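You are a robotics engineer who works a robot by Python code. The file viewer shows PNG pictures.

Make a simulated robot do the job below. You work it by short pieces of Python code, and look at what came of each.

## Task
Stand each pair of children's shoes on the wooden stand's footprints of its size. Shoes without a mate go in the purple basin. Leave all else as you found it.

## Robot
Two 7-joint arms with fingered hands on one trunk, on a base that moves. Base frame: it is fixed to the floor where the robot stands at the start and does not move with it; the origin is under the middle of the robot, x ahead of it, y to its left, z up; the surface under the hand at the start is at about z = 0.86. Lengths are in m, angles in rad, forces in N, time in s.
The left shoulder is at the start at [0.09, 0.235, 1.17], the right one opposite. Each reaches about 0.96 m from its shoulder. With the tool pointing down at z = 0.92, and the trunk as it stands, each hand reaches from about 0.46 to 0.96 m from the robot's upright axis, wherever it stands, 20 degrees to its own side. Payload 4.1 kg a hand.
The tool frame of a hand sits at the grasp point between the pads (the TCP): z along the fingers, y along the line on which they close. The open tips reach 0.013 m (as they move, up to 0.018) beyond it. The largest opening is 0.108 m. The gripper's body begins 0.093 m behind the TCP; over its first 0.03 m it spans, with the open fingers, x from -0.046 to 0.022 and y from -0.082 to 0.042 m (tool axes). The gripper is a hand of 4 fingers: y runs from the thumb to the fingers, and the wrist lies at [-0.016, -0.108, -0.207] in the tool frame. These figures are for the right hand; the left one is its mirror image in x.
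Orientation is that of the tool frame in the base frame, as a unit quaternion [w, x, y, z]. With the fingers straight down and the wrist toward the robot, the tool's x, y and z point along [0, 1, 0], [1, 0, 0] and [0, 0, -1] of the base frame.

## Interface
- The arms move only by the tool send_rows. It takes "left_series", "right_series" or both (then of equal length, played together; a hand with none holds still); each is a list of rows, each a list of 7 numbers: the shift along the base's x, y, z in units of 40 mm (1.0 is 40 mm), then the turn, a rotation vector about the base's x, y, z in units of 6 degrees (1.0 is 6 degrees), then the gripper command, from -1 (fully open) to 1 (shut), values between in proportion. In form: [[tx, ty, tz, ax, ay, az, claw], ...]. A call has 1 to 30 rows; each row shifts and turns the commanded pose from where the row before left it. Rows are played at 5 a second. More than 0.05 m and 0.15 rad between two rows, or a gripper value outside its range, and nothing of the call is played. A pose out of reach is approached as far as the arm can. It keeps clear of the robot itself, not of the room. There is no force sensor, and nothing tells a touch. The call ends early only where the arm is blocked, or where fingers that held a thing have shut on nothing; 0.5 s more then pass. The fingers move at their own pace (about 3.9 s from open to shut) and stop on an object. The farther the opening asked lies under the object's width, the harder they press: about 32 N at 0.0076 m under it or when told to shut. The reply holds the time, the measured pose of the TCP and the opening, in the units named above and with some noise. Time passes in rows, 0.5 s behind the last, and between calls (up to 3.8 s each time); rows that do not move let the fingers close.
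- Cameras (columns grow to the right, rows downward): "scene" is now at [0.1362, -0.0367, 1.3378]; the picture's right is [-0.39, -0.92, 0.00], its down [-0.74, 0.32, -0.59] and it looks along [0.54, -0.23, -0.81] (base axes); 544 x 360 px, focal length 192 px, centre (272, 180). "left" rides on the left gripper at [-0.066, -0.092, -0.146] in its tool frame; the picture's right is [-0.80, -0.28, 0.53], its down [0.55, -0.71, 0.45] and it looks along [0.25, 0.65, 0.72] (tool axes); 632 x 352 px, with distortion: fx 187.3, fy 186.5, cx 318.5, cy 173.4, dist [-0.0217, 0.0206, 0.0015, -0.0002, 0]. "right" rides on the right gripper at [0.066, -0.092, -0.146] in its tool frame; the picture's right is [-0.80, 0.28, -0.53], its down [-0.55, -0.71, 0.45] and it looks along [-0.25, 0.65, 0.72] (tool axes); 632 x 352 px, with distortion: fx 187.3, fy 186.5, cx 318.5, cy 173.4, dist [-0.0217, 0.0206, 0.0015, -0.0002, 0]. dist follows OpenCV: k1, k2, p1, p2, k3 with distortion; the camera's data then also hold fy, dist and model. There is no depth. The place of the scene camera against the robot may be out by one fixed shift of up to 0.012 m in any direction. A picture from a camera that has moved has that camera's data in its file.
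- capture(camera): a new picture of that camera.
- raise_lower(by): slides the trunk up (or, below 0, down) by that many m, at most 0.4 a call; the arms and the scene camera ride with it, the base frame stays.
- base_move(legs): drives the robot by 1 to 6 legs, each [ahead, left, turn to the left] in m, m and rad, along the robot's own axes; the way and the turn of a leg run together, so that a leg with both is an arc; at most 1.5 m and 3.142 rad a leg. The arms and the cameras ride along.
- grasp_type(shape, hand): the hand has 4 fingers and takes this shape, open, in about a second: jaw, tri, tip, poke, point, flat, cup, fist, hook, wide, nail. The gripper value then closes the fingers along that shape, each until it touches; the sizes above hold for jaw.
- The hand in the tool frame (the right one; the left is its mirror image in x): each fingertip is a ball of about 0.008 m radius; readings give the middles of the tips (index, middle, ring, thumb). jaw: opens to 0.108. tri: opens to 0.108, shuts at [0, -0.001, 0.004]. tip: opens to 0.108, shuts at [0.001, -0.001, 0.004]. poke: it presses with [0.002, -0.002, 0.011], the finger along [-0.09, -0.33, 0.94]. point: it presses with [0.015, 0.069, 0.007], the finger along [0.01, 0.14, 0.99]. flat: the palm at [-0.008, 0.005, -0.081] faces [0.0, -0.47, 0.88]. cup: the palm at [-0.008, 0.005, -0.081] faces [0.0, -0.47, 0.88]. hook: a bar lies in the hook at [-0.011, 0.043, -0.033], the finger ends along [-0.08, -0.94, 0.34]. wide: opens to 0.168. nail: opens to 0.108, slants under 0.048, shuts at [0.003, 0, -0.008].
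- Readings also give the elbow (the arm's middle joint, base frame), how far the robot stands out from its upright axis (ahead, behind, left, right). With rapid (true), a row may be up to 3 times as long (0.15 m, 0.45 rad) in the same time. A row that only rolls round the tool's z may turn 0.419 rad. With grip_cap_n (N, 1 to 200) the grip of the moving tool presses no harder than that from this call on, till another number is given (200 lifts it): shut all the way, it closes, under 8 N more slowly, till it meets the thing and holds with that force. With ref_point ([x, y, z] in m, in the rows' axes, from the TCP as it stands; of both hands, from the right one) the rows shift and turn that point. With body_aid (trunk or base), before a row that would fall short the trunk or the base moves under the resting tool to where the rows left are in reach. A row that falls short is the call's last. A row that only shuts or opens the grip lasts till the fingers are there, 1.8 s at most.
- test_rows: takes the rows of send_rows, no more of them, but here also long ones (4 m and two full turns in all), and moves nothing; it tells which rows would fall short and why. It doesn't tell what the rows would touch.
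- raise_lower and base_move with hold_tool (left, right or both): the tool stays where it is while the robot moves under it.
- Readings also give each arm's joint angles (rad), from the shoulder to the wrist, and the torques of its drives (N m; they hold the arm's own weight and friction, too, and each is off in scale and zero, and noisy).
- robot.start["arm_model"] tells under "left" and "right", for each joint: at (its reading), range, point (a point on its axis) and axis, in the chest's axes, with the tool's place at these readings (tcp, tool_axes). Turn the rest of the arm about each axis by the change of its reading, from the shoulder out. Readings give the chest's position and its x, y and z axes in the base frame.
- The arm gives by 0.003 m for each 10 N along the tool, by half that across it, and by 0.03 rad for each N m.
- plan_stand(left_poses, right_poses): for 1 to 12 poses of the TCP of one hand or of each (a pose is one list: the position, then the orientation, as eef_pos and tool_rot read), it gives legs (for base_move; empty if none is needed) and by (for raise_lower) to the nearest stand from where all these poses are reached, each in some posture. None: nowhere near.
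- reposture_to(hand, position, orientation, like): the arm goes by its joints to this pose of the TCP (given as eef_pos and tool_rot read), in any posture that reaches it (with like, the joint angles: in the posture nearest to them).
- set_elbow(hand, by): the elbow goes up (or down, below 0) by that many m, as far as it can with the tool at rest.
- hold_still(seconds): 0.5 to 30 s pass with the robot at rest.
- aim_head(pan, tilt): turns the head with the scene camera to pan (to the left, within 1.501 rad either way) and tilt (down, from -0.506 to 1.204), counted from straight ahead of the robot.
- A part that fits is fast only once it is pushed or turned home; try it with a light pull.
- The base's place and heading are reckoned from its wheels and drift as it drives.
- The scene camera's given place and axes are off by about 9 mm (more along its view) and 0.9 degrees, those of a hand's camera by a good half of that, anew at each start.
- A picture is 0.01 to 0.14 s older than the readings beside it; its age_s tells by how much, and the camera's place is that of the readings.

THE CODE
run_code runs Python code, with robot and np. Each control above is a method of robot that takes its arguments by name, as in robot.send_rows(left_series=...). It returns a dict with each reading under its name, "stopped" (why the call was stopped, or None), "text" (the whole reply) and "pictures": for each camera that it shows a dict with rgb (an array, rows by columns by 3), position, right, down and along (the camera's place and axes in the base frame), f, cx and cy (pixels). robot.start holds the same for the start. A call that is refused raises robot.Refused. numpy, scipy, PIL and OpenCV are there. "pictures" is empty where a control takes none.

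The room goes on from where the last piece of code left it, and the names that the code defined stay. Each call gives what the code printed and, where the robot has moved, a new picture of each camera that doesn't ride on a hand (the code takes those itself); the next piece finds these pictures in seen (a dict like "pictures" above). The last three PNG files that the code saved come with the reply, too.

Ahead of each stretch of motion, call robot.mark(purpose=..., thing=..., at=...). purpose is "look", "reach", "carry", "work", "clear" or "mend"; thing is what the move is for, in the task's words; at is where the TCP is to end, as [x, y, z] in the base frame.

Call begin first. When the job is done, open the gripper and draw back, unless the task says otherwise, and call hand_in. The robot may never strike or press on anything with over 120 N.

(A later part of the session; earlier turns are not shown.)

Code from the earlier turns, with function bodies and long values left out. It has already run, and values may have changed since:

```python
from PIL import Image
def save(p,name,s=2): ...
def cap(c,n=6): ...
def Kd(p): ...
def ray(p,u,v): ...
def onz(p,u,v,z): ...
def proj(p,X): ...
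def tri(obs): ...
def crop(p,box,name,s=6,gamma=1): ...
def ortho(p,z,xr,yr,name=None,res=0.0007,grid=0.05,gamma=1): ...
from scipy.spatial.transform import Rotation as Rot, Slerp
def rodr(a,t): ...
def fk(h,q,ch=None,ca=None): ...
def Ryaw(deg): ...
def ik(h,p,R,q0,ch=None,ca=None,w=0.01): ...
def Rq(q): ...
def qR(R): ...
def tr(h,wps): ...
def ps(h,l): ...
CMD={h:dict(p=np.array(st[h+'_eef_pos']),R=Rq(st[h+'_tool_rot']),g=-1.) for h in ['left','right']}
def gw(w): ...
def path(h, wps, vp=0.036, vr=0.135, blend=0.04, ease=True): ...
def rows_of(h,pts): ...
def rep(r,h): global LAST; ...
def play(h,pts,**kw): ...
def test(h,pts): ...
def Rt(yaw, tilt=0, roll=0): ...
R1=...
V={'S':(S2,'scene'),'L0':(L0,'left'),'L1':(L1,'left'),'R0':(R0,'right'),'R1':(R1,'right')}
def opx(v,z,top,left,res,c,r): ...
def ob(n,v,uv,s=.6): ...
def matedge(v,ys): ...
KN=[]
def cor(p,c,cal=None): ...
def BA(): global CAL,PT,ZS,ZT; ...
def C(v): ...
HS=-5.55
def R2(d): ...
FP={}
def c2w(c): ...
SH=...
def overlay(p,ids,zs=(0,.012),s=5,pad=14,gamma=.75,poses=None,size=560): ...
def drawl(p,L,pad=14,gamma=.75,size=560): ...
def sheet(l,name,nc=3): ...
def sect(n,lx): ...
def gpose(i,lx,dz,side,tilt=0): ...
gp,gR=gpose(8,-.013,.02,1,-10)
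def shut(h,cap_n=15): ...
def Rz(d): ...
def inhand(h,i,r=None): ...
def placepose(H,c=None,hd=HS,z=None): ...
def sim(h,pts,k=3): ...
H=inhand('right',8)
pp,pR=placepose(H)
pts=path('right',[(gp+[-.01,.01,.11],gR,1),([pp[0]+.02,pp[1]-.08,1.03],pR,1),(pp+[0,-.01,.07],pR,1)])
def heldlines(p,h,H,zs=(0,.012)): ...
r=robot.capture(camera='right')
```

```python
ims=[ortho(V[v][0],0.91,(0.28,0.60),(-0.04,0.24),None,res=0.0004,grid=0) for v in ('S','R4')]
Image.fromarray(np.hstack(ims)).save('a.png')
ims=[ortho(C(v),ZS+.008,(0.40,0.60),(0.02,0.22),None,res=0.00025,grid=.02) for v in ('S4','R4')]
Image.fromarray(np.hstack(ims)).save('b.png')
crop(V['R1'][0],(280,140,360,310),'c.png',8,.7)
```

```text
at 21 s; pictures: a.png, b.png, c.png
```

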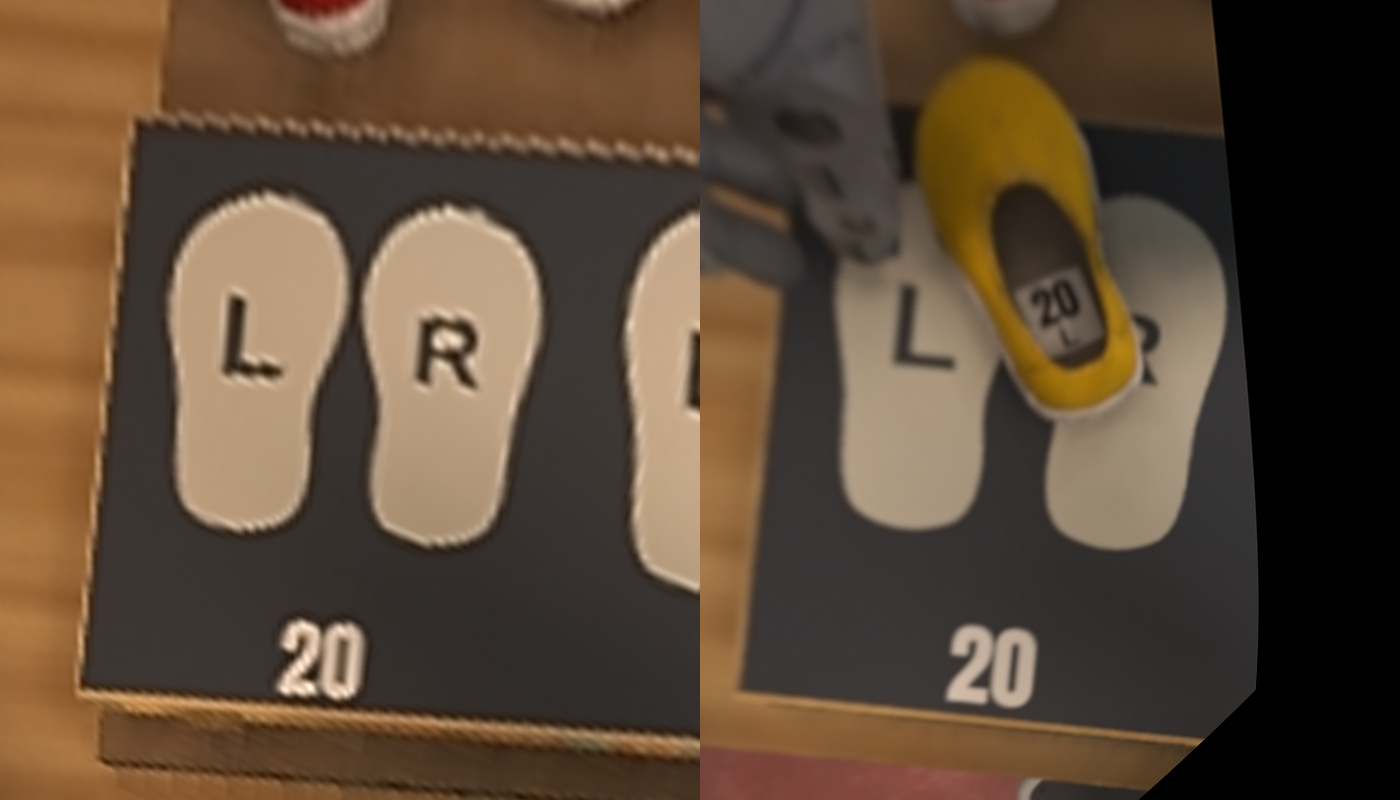

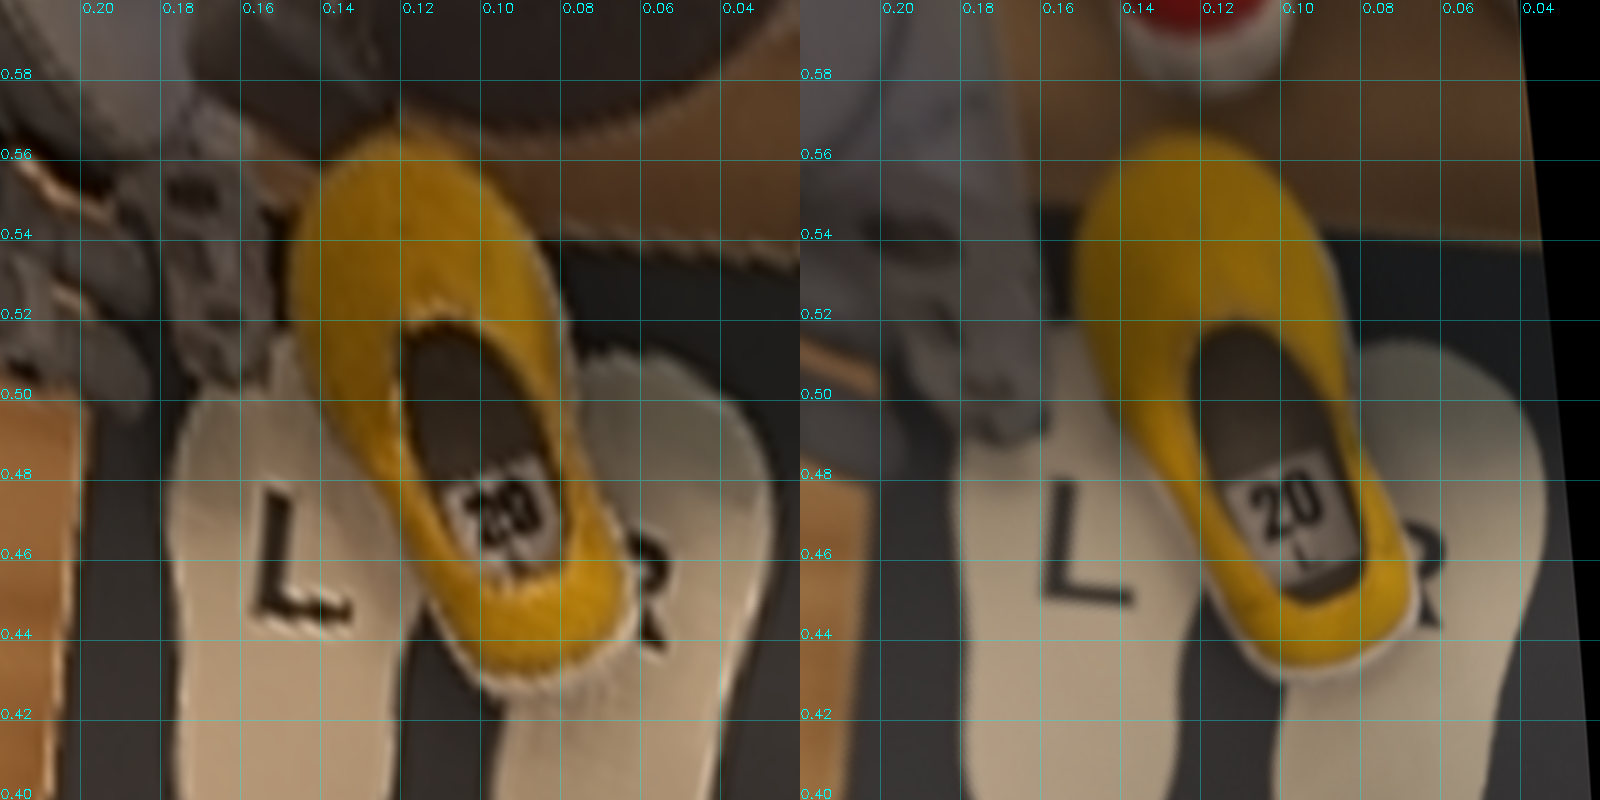

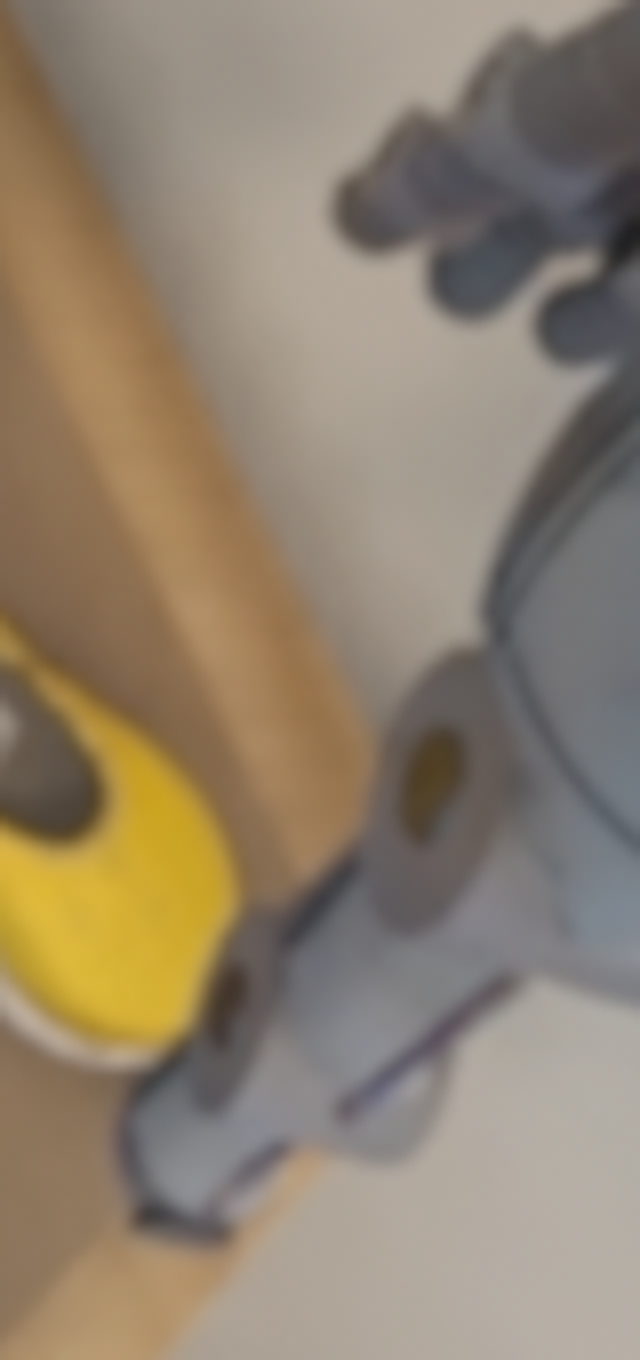

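```python
o=lambda v,c,r: opx(v,.91,.60,.24,.0004,c,r)
ob('s_L20','R4',o('R4',901-700,358),.5);ob('s_h20R','R4',o('R4',1110-700,549),1.2)
ob('s_20','R4',o('R4',992-700,666),.5);ob('s_20','S',o('S',321,660),.5)
ob('s_cNL','R4',o('R4',742-700,689),.5);ob('s_cNL','S',o('S',83,688),.5)
ob('s_h20L','R4',o('R4',907-700,529),1.2);ob('s_h20L','S',o('S',238,531),1.2)
pr=np.array([0.6346,-0.6599,1.0611]);Rr=Rq([0.073,0.534,0.841,-0.048])
for t,uv in zip([[0.0085,0.0607,0.004],[-0.0098,0.0618,0.0041],[-0.0274,0.062,0.0003]],[(376,208),(471,280),(576,323)]):
    uv=np.array(uv)/8+[279.5,139.5];print(proj(C('R1'),pr+Rr@t),proj(R1,pr+Rr@t),uv);KN.append(('R1',pr+Rr@t,uv))
old=C('S');pix={n:proj(old,np.r_[FP[n]['c'],ZS])[0] for n in FP}
BA()
for n in FP: FP[n]['c']=onz(C('S'),*pix[n],ZS)[:2];print(n,FP[n]['c'])
ZO={i:None for i in SH};ZO[8]='s'
def zo(i): return ZS if ZO[i] else ZT
def overlay(p,ids,zs=(0,.011),pad=14,gamma=.75,size=560):
    L=[]
    for i in ids:
        n,x,y,hd=SH[i]
        for dz in zs:
            w=FP[n]['sole']@R2(hd).T+[x,y];L.append(proj(p,np.c_[w,np.full(len(w),zo(i)+dz)]))
    return drawl(p,L,pad,gamma,size)
SH[8]=['20L',.494,.104,19]
sheet([overlay(C(v),[8],pad=10,size=700,gamma=.6) for v in ('R4','S4')],'a.png',2)
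```

```text
[[327.55 164.53]] [[326.956 164.444]] [326.5 165.5]
[[339.866 172.644]] [[339.089 172.356]] [338.375 174.5  ]
[[353.179 179.249]] [[352.192 178.779]] [351.5   179.875]

rms
0.5014389927557801
max
2.209583279866627
{'scene': array([-0.0002,  0.0042, -0.0195,  0.0013,  0.0012,  0.0221]), 'left': array([-0.0027, -0.0035, -0.0042,  0.0077,  0.0028,  0.    ]), 'right': array([ 0.001 , -0.0022,  0.0002, -0.0043, -0.0033, -0.0039])}
[0.8661 0.914  0.8291 0.1023]
[0.0022 0.0023 0.0013 0.0033 0.0034 0.0018 0.0014 0.0012 0.0012 0.0021 0.0035 0.0021 0.0011 0.0009 0.0011 0.003  0.0035 0.0016 0.002  0.0011 0.0015 0.0018]
{'gL': array([ 0.6517, -0.0929,  0.8871]), 'gR': array([ 0.6275, -0.4472,  0.887 ]), 'l23': array([0.6782, 0.128 , 0.8826]), 'lace': array([0.7158, 0.102 , 0.909 ]), 's_20': array([0.3335, 0.1228, 0.914 ]), 's_L20': array([0.4543, 0.159 , 0.914 ]), 's_L23': array([ 0.4345, -0.0314,  0.9139]), 's_L26': array([ 0.4131, -0.227 ,  0.9139]), 's_R20': array([0.4588, 0.0674, 0.914 ]), 's_R23': array([ 0.4387, -0.126 ,  0.914 ]), 's_R26': array([ 0.4177, -0.3266,  0.914 ]), 's_cFL': array([0.5608, 0.1965, 0.9139]), 's_cFR': array([ 0.5001, -0.3972,  0.914 ]), 's_cNL': array([0.3243, 0.2212, 0.914 ]), 's_h20L': array([0.3875, 0.1563, 0.914 ]), 's_h20R': array([0.381 , 0.0749, 0.914 ]), 's_h23L': array([ 0.3588, -0.0359,  0.914 ]), 's_h23R': array([ 0.3499, -0.1191,  0.914 ]), 's_t23R': array([ 0.5082, -0.1284,  0.914 ]), 's_t26L': array([ 0.5061, -0.2459,  0.914 ]), 's_t26R': array([ 0.4976, -0.3292,  0.914 ]), 't_mFL': array([0.8448, 0.1835, 0.8661]), 'y2': array([0.7022, 0.0137, 0.8972]), 'y7': array([ 0.6142, -0.5583,  0.9025])}
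20L [0.458 0.149]
20R [0.45  0.069]
23L [ 0.438 -0.041]
23R [ 0.429 -0.126]
26L [ 0.418 -0.237]
26R [ 0.409 -0.326]
at 21 s; pictures: a.png
```

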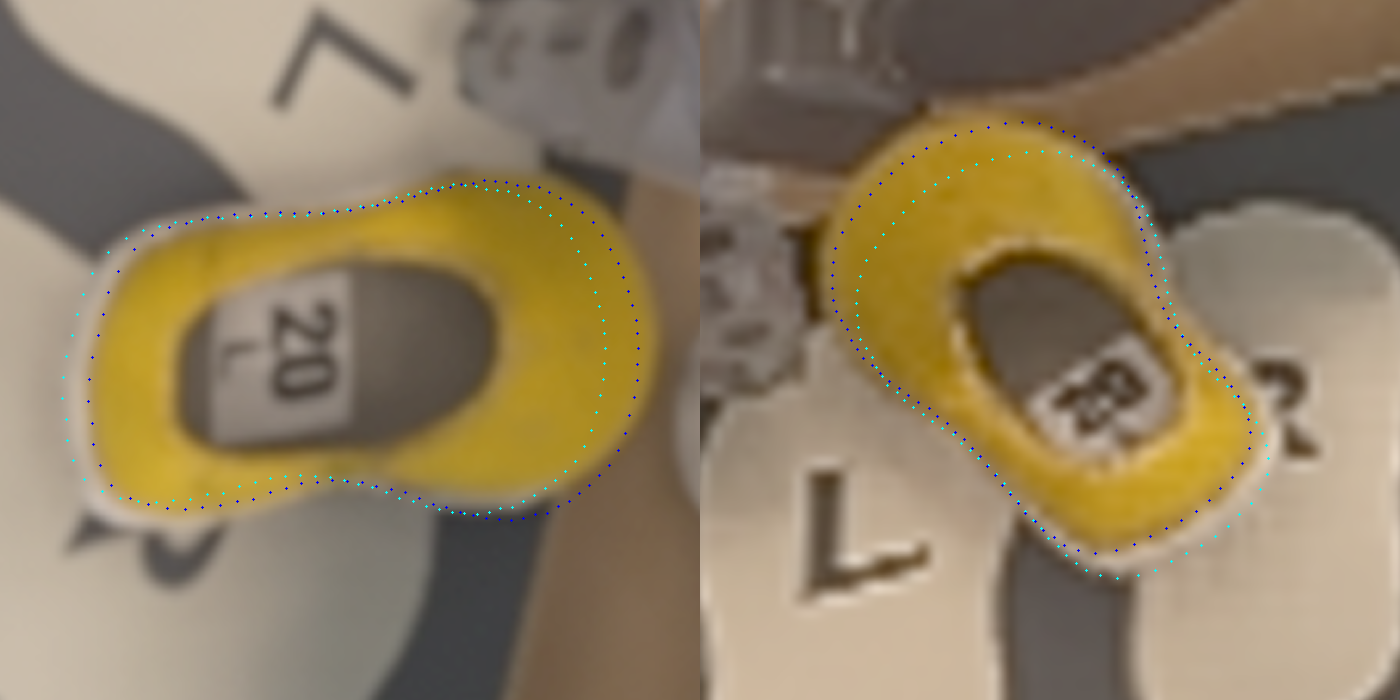

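```python
SH[8]=['20L',.494,.1035,21]
def sync(h): CMD[h]['p']=np.array(LAST[h+'_eef_pos']);CMD[h]['R']=Rq(LAST[h+'_tool_rot'])
sync('right');CMD['right']['g']=gw(.075)
def gpose(i,lx,dz,side,tilt=0):
    n,x,y,hd=SH[i];l=np.array([lx,sect(n,lx).mean()])
    return np.r_[R2(hd)@l+[x,y],zo(i)+dz],Rt(hd+90*side,tilt)
def inhand(h,i,r=None):
    r=r or LAST;n,x,y,hd=SH[i];p=np.array(r[h+'_eef_pos']);R=Rq(r[h+'_tool_rot'])
    return dict(n=n,t=R.T@(np.array([x,y,zo(i)])-p),R=R.T@Rz(hd))
gp,gR=gpose(8,-.023,.0145,1,4);print(gp,(np.array([[.009,.03,.004],[-.01,.03,.004],[-.028,.03,0],[-.003,-.03,.004]])@gR.T+gp)[:,2]-ZS)
pts=path('right',[(gp+[0,0,.055],gR,gw(.075)),(gp,gR,gw(.07))],vp=.018,vr=.08,blend=.015)
if test('right',pts):
    robot.mark(purpose='mend',thing='yellow shoe 20 L',at=list(gp))
    play('right',pts);print(LAST['right_fingertips'])
    V['R5']=(cap('right'),'right');V['S5']=(cap('scene'),'scene');sheet([overlay(C(v),[8],pad=20,size=800,gamma=.6) for v in ('R5','S5')],'a.png',2)
```

```text
[0.472 0.097 0.928] [0.011 0.01  0.013 0.01 ]
12 rows: every row is in reach
right t 24.7 stopped None pos [0.4721, 0.0941, 0.9296] err [ 0.2 -2.9  1.1] rot err [0.  0.1 0.2] w 0.0695 
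   q [1.082, 0.421, -0.853, 1.97, 1.559, -1.428, -0.319] elbow [0.4394, -0.3042, 1.0203] chest [0.0057, 0.0001, 1.1578] 
   tq [21.09, 3.2, 10.0, 3.88, -0.34, 0.75, -0.05]
[[0.0086, 0.0421, 0.0052], [-0.0104, 0.0426, 0.0037], [-0.0282, 0.0437, -0.0002], [-0.005, -0.0429, 0.0019]]
at 25 s; pictures: scene, a.png
```

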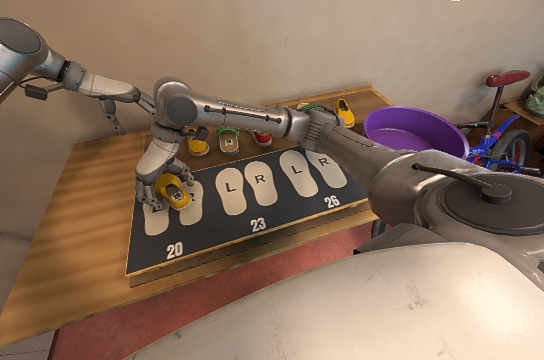

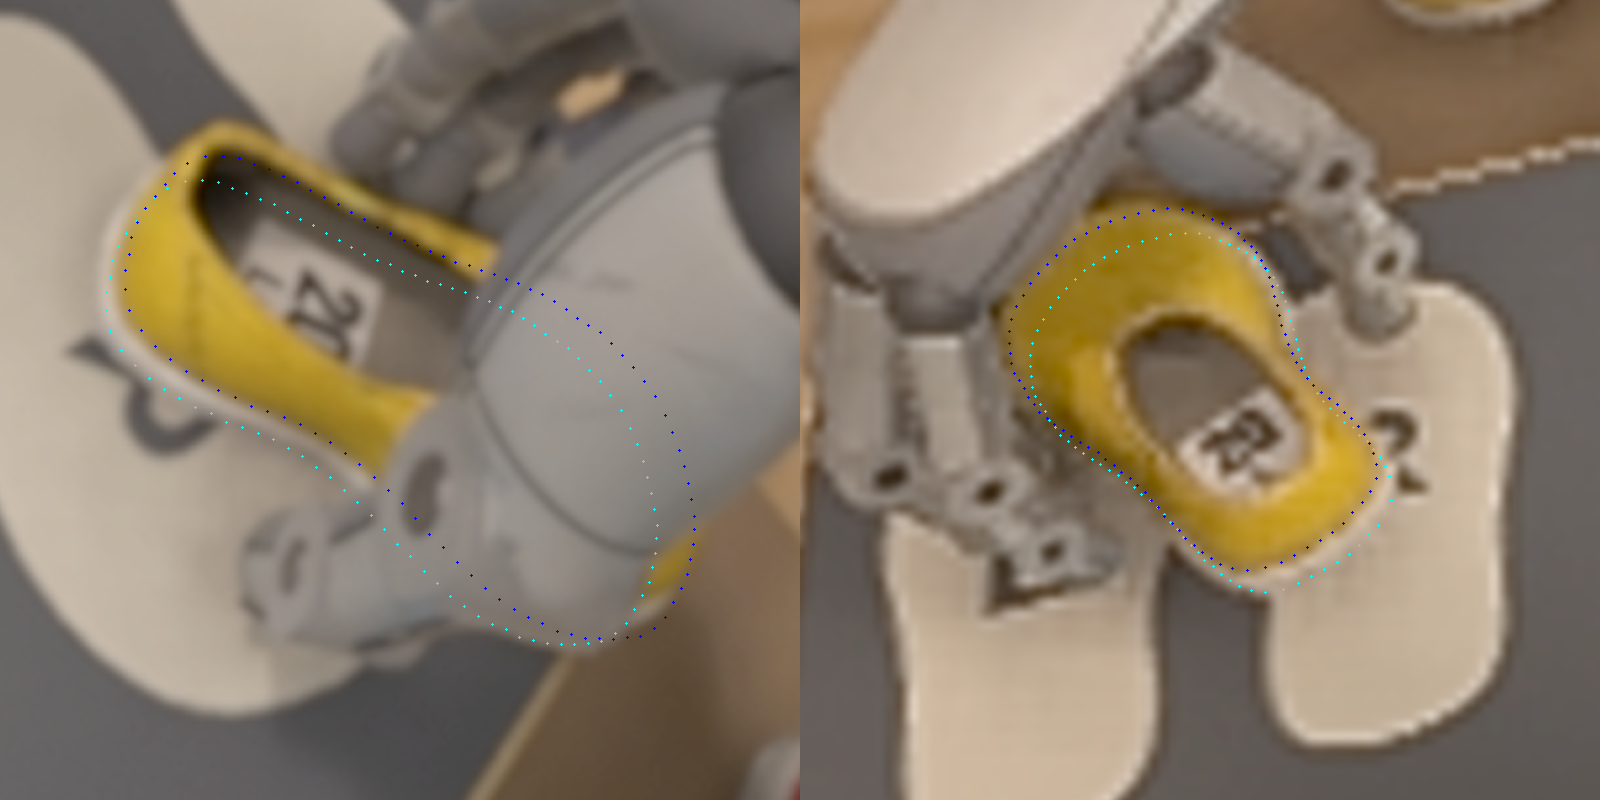

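```python
sync('right')
shut('right',8)
V['R6']=(cap('right'),'right');V['S6']=(cap('scene'),'scene')
H=inhand('right',8);pp,pR=placepose(H);print(pp)
a=[drawl(C(v),heldlines(C(v),'right',H)[:2],size=700,pad=15) for v in ('R6','S6')]
robot.mark(purpose='mend',thing='yellow shoe 20 L',at=list(pp))
c=CMD['right']
play('right',path('right',[(c['p']+[0,0,.015],c['R'],1),(pp+[0,0,.012],pR,1)],vp=.015,vr=.1,blend=.008));print(LAST['right_fingertips'])
V['R7']=(cap('right'),'right');V['S7']=(cap('scene'),'scene')
sheet(a+[drawl(C(v),heldlines(C(v),'right',H)[:2],size=700,pad=15) for v in ('R7','S7')],'a.png',2)
```

```text
right t 26.6 stopped None pos [0.4722, 0.0941, 0.9301] err [0.1 0.  0.5] rot err [0. 0. 0.] w 0.0476 
   q [1.084, 0.421, -0.853, 1.97, 1.559, -1.428, -0.318] elbow [0.4394, -0.3042, 1.0203] chest [0.0057, 0.0002, 1.1578] 
   tq [21.18, 2.18, 9.22, 4.11, -0.24, 0.72, 0.02]
[[0.0088, 0.0297, 0.0044], [-0.0104, 0.0325, 0.0038], [-0.0282, 0.0339, -0.0003], [-0.0029, -0.0331, 0.0018]]
[0.434 0.15  0.93 ]
right t 28.7 stopped None pos [0.4341, 0.1515, 0.9421] err [0.1 1.2 0. ] rot err [-0.1 -0.3  0.1] w 0.0406 
   q [1.073, 0.328, -0.962, 2.152, 1.122, -1.395, 0.358] elbow [0.4343, -0.2711, 1.0045] chest [0.0055, 0.0005, 1.1578] 
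   tq [18.75, 1.86, 9.45, 4.29, -0.87, 0.91, -0.05]
[[0.0081, 0.0262, 0.0034], [-0.0099, 0.0276, 0.0033], [-0.0283, 0.0282, 0.0012], [-0.0032, -0.0301, 0.0034]]
at 29 s; pictures: scene, a.png
```

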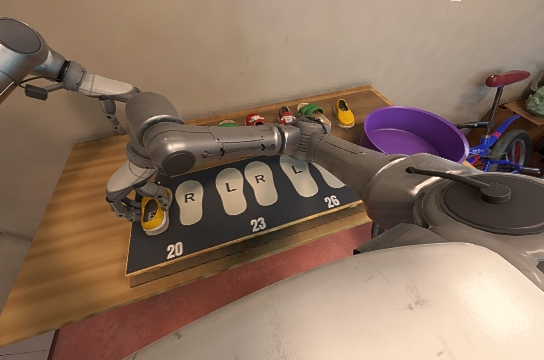

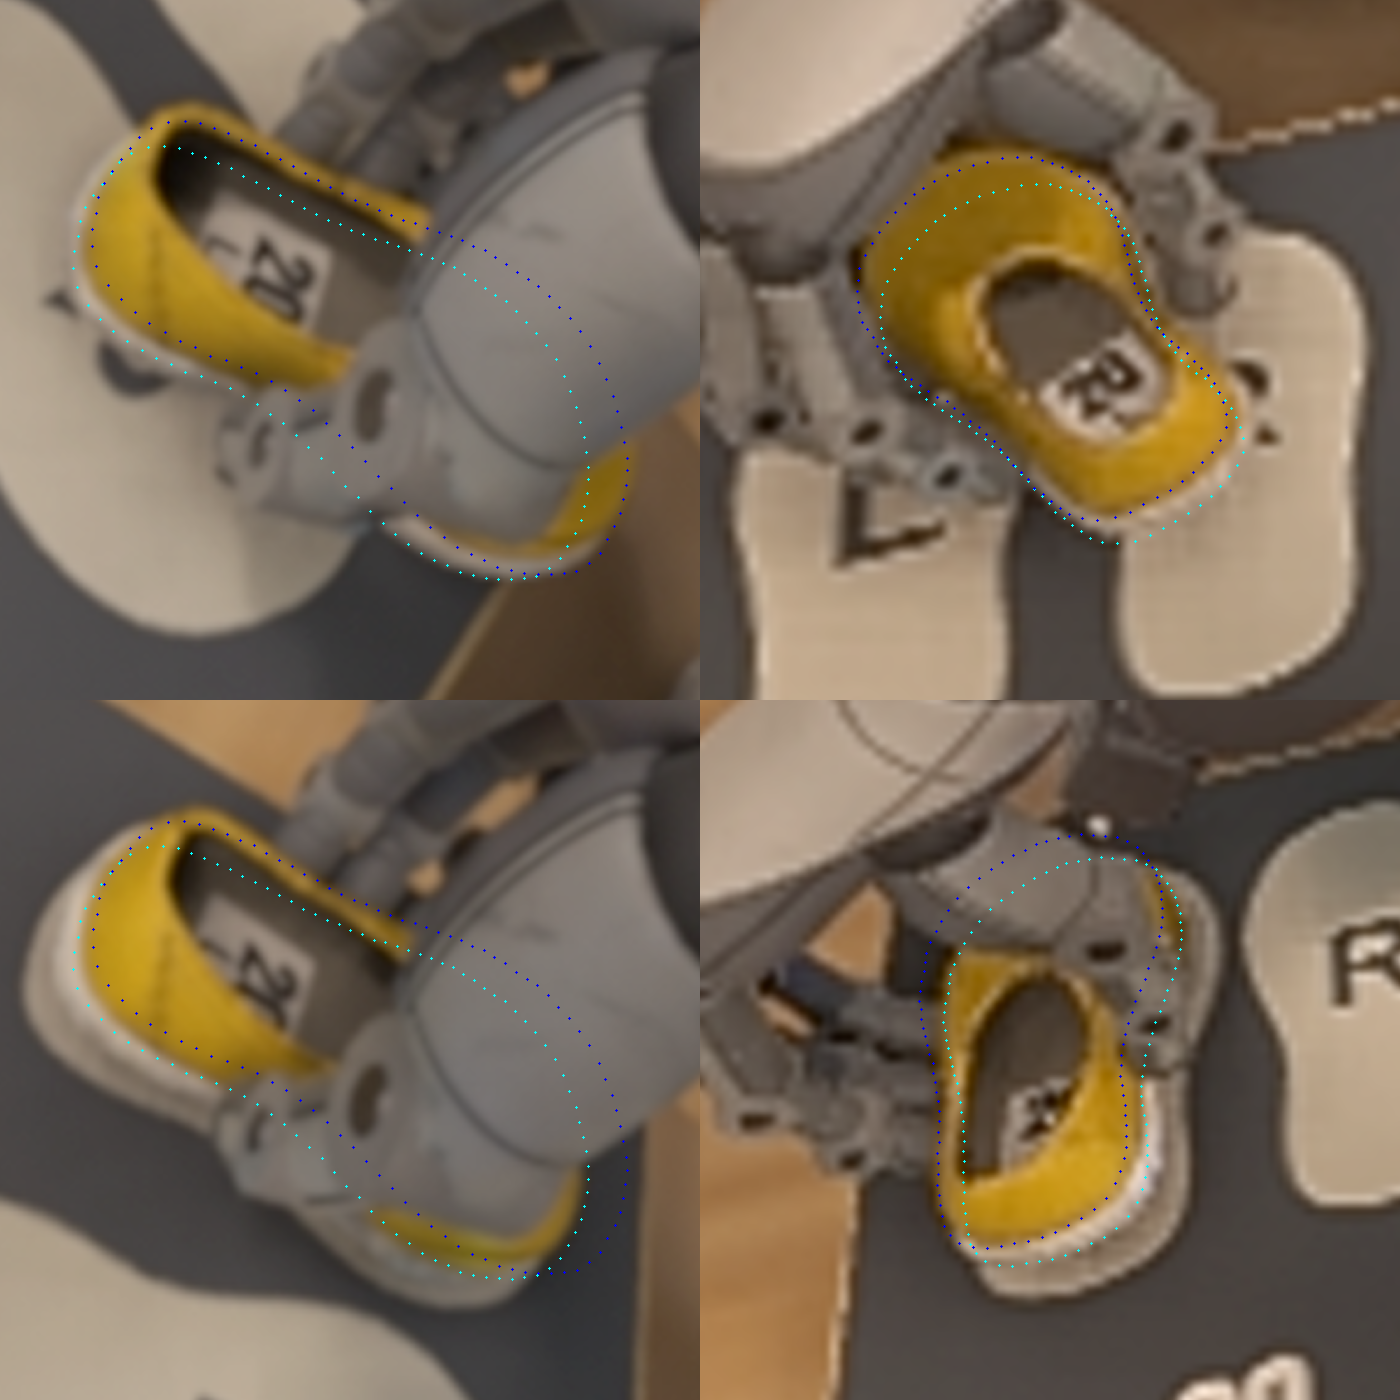

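```python
play('right',path('right',[(pp+[0,-.001,.002],pR,1)],vp=.005))
def release(h,extra=.016):
    c=CMD[h];r=play(h,[(c['p'],c['R'],gw(LAST[h+'_grip_width']+extra))]);print(r[h+'_fingertips']);return r
robot.mark(purpose='clear',thing='yellow shoe 20 L',at=list(pp+[0,0,.08]))
release('right',.024)
V['R8']=(cap('right'),'right');V['S8']=(cap('scene'),'scene')
SH[8]=['20L',*FP['20L']['c'],HS]
sheet([overlay(C(v),[8],pad=15,size=700,gamma=.6) for v in ('R8','S8')],'a.png',2)
sheet([overlay(C(v),[i],pad=8,zs=(0,.014)) for v,i in [('L0',1),('L1',1),('R0',4),('R0',5),('R1',5),('S',5)]],'b.png')
```

```text
right t 30.2 stopped None pos [0.4332, 0.1514, 0.9346] err [-0.8  2.1  2.5] rot err [ 0.4 -0.6  0.1] w 0.0399 
   q [1.056, 0.333, -0.972, 2.154, 1.103, -1.379, 0.342] elbow [0.4302, -0.2756, 0.9962] chest [0.0043, 0.001, 1.1563] 
   tq [17.29, 3.52, 8.33, 2.71, -0.84, -0.1, 0.09]
right t 31.8 stopped None pos [0.434, 0.149, 0.932] err [-0.  -0.3 -0.1] rot err [-0.  -0.2  0. ] w 0.0647 
   q [1.056, 0.332, -0.974, 2.15, 1.107, -1.382, 0.346] elbow [0.4342, -0.2754, 0.9948] chest [0.0055, 0.0009, 1.1571] 
   tq [19.97, 1.09, 9.3, 4.23, -0.9, 0.8, -0.01]
[[0.0083, 0.0394, 0.0048], [-0.0091, 0.0401, 0.0039], [-0.0275, 0.0415, -0.0004], [-0.0042, -0.0408, 0.003]]
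at 32 s; pictures: scene, a.png, b.png
```

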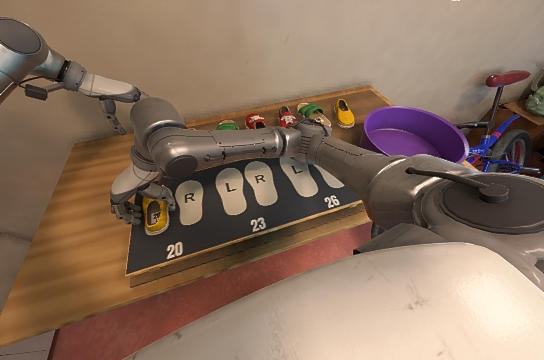

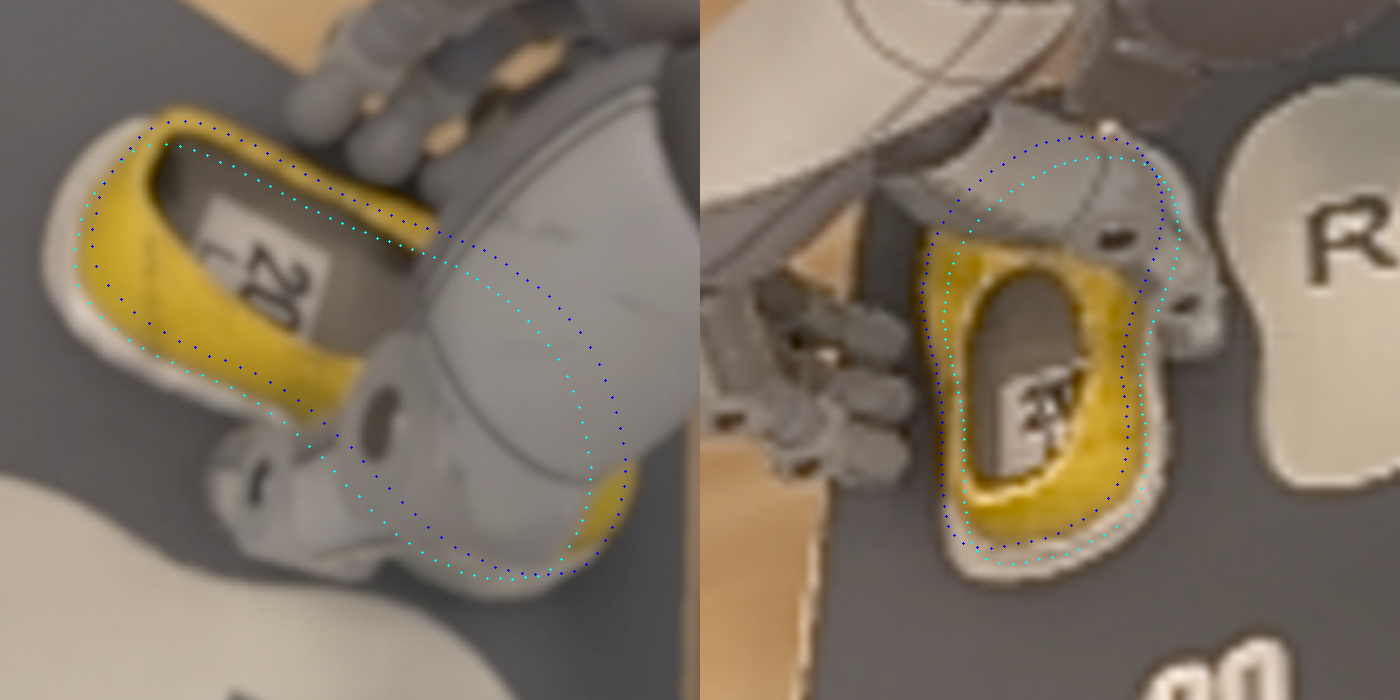

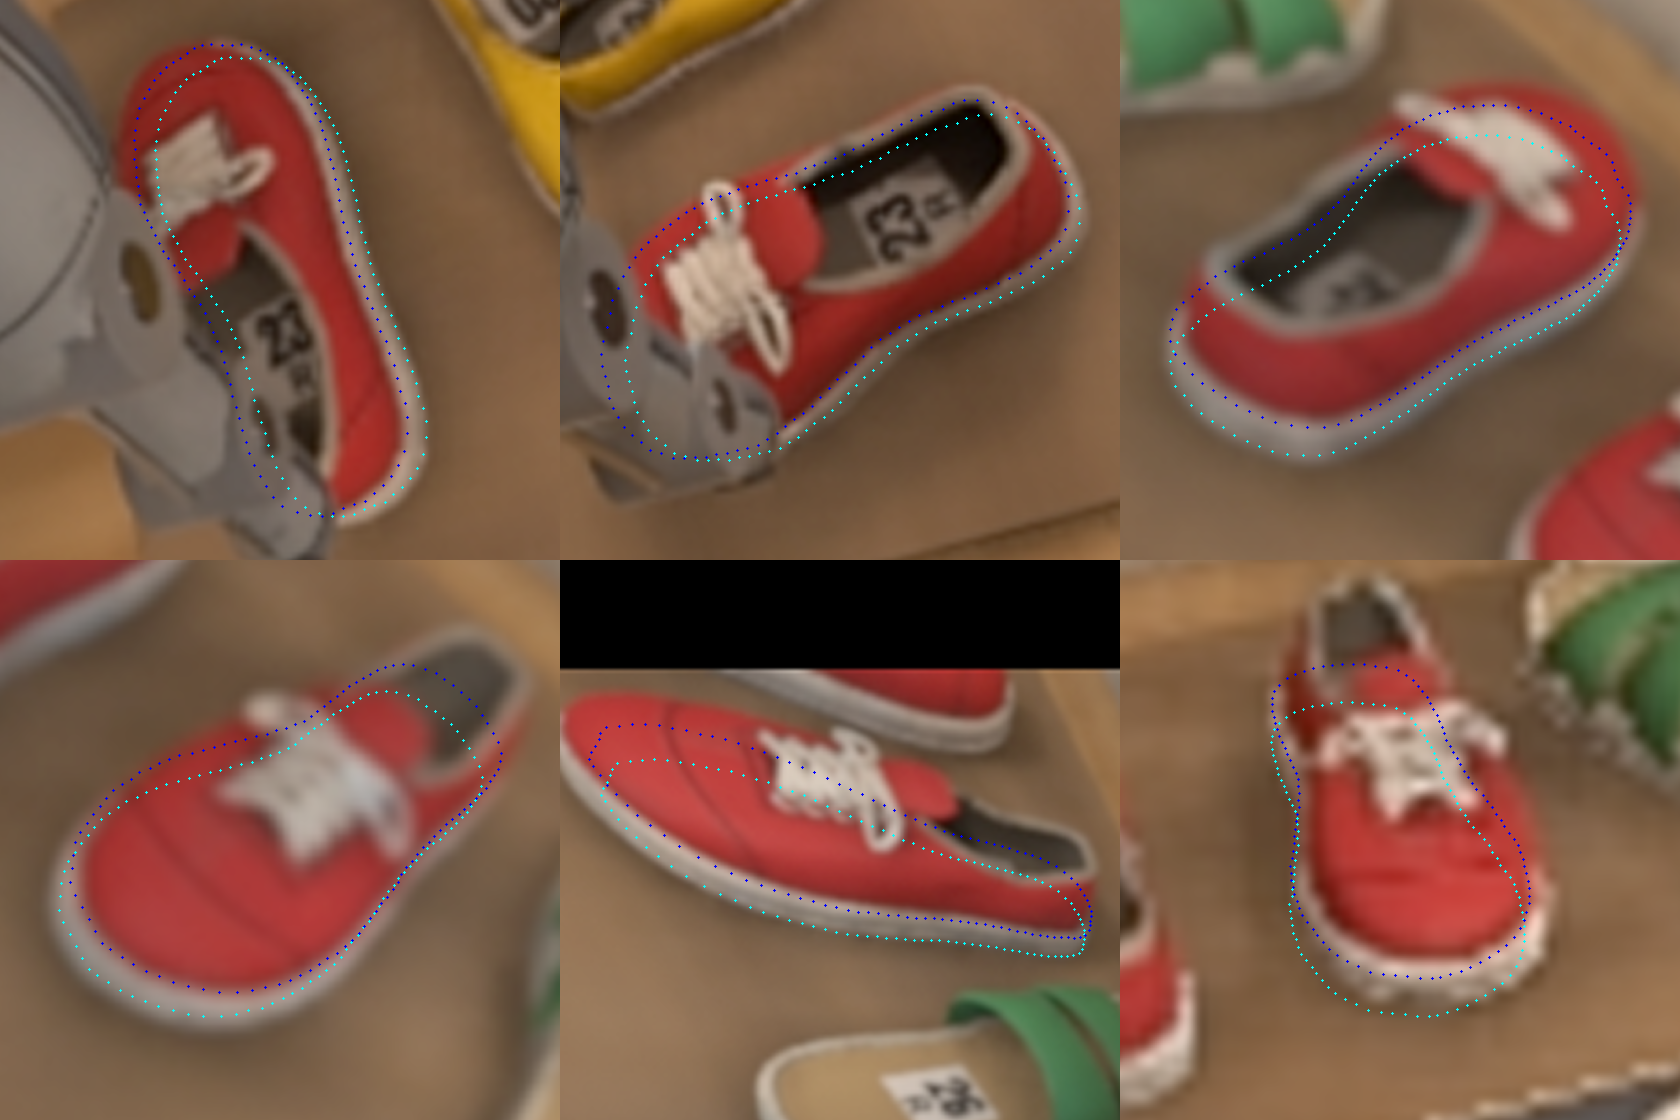

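```python
SH[4]=['26R',.6825,-.212,-4];SH[5]=['23L',.666,-.328,167];SH[1]=['23R',.706,.127,0]
gp,gR=gpose(4,-.012,.0135,1,5);print(gp)
c=CMD['right']
pts=path('right',[(c['p']+[0,0,.07],c['R'],c['g']),(gp+[-.03,.04,.125],gR,gw(.082)),(gp+[0,0,.10],gR,gw(.082))],blend=.03)
if test('right',pts):
    robot.mark(purpose='reach',thing='big red shoe',at=list(gp))
    play('right',pts)
    V['R9']=(cap('right'),'right');V['S9']=(cap('scene'),'scene');sheet([overlay(C('R9'),[i],zs=(0,.014),pad=12,size=800,gamma=.55) for i in (4,5)],'a.png',2)
    ortho(C('S'),.958,(0.15,0.6),(-0.85,-.38),'b.png',res=0.0006)
    save(V['R9'][0],'c.png')
```

```text
[ 0.67  -0.213  0.88 ]
17 rows: every row is in reach
right t 36.1 stopped None pos [0.6703, -0.2142, 0.9781] err [-0.1 -0.9 -1.5] rot err [ 0.1 -0.4 -0.2] w 0.0838 
   q [1.018, 0.826, -0.499, 1.534, 1.726, -1.609, -0.66] elbow [0.392, -0.4538, 1.0724] chest [0.0061, 0.0003, 1.1588] 
   tq [23.44, 10.38, 9.39, 4.33, -0.09, 0.6, 0.02]
at 36 s; pictures: scene, a.png, b.png, c.png
```

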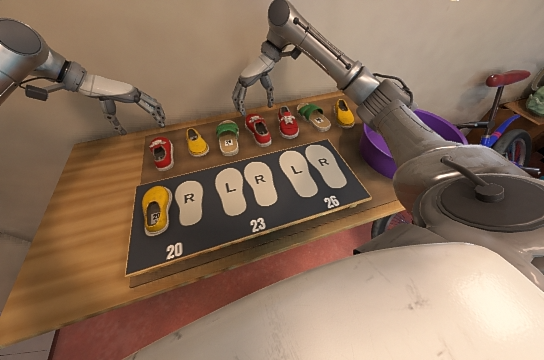

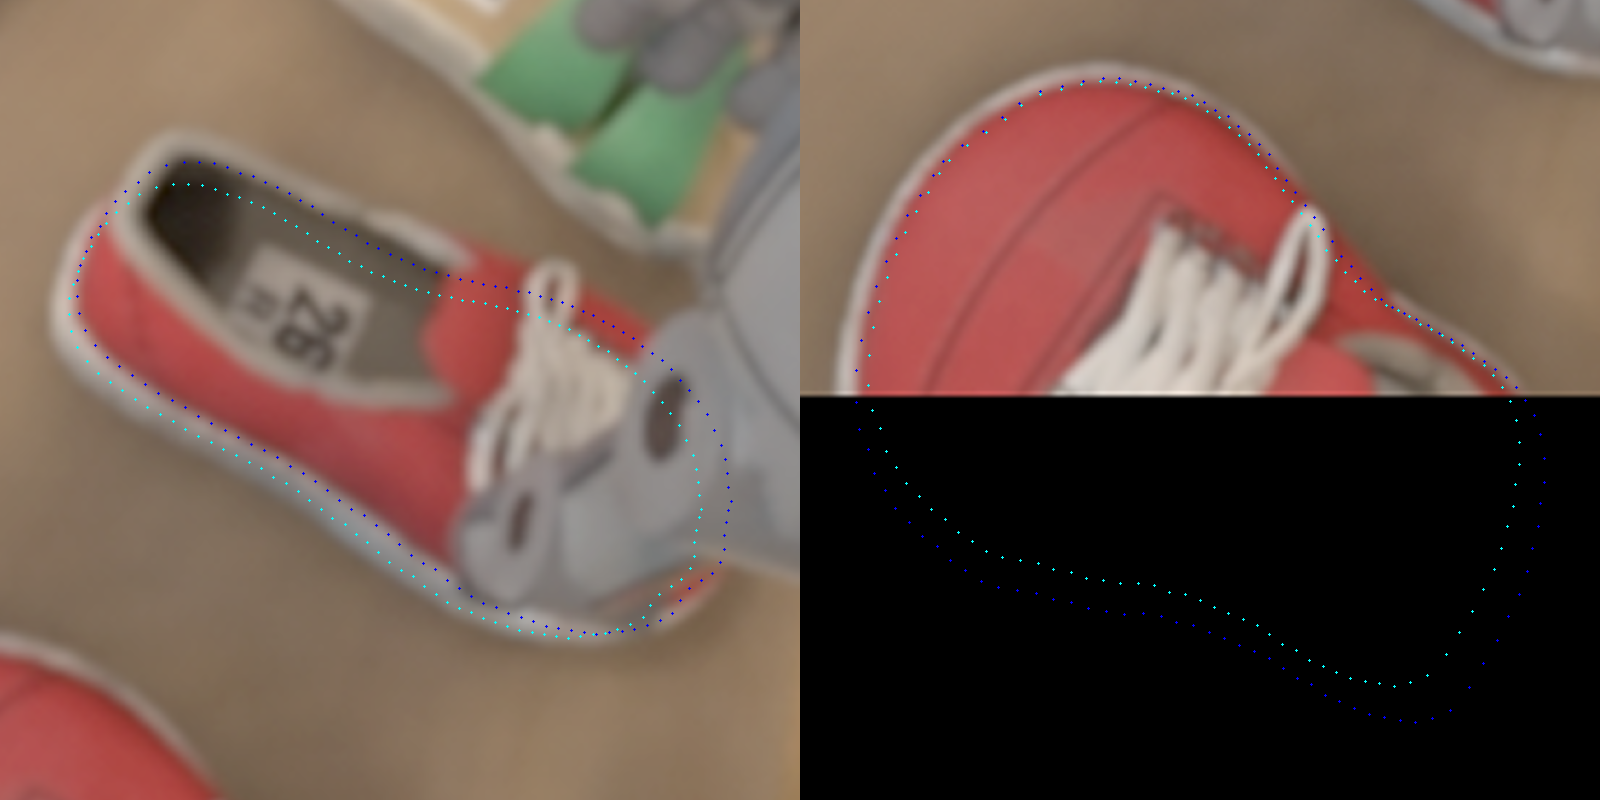

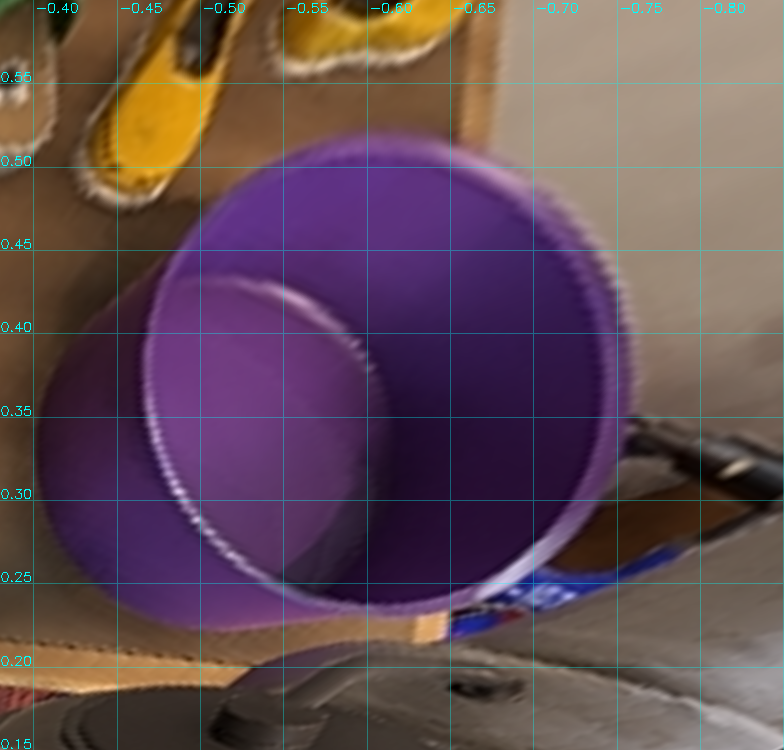

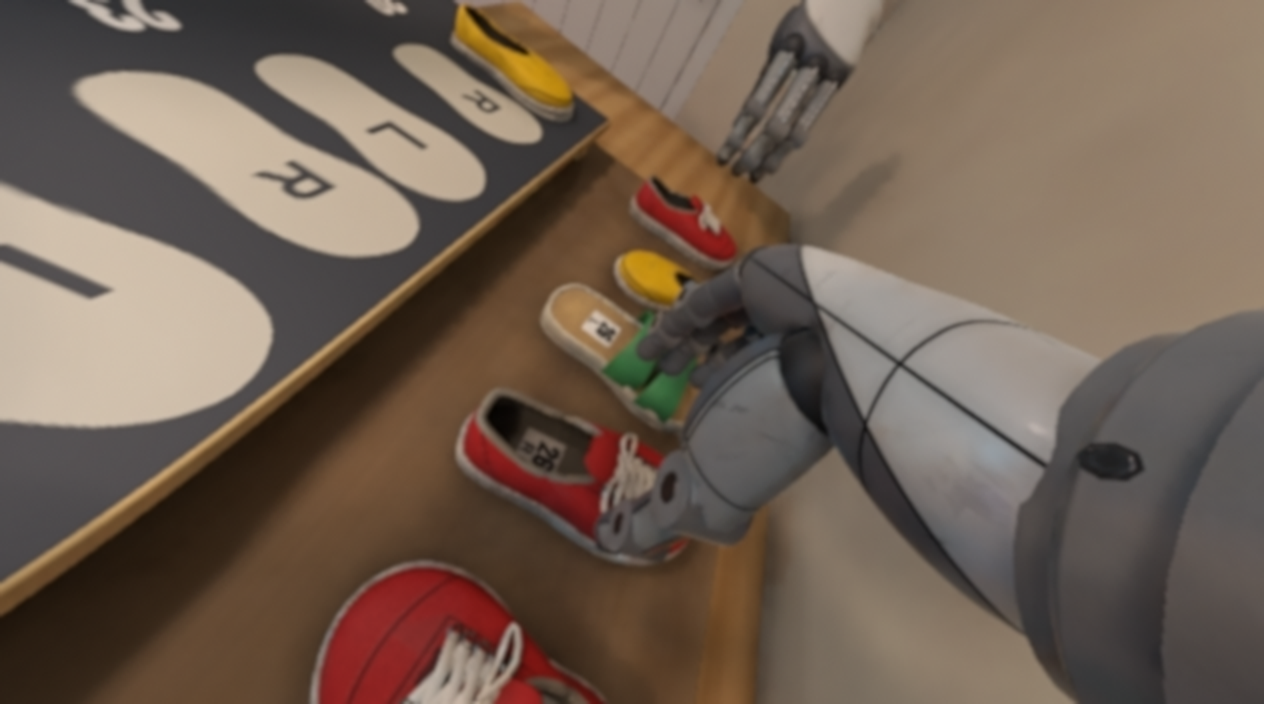

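```python
a=ortho(V['R9'][0],0.91,(0.30,0.58),(-0.32,0.24),None,res=0.0004,grid=0)
b=ortho(V['R9'][0],0.875,(0.58,0.86),(-0.40,0.16),None,res=0.0004,grid=0,gamma=.7)
Image.fromarray(np.vstack([a,b])).save('a.png')
ortho(V['R2'][0],0.875,(0.54,0.84),(-0.84,-0.40),'b.png',res=0.0004,grid=0,gamma=.7);
```

```text
at 36 s; pictures: a.png, b.png
```

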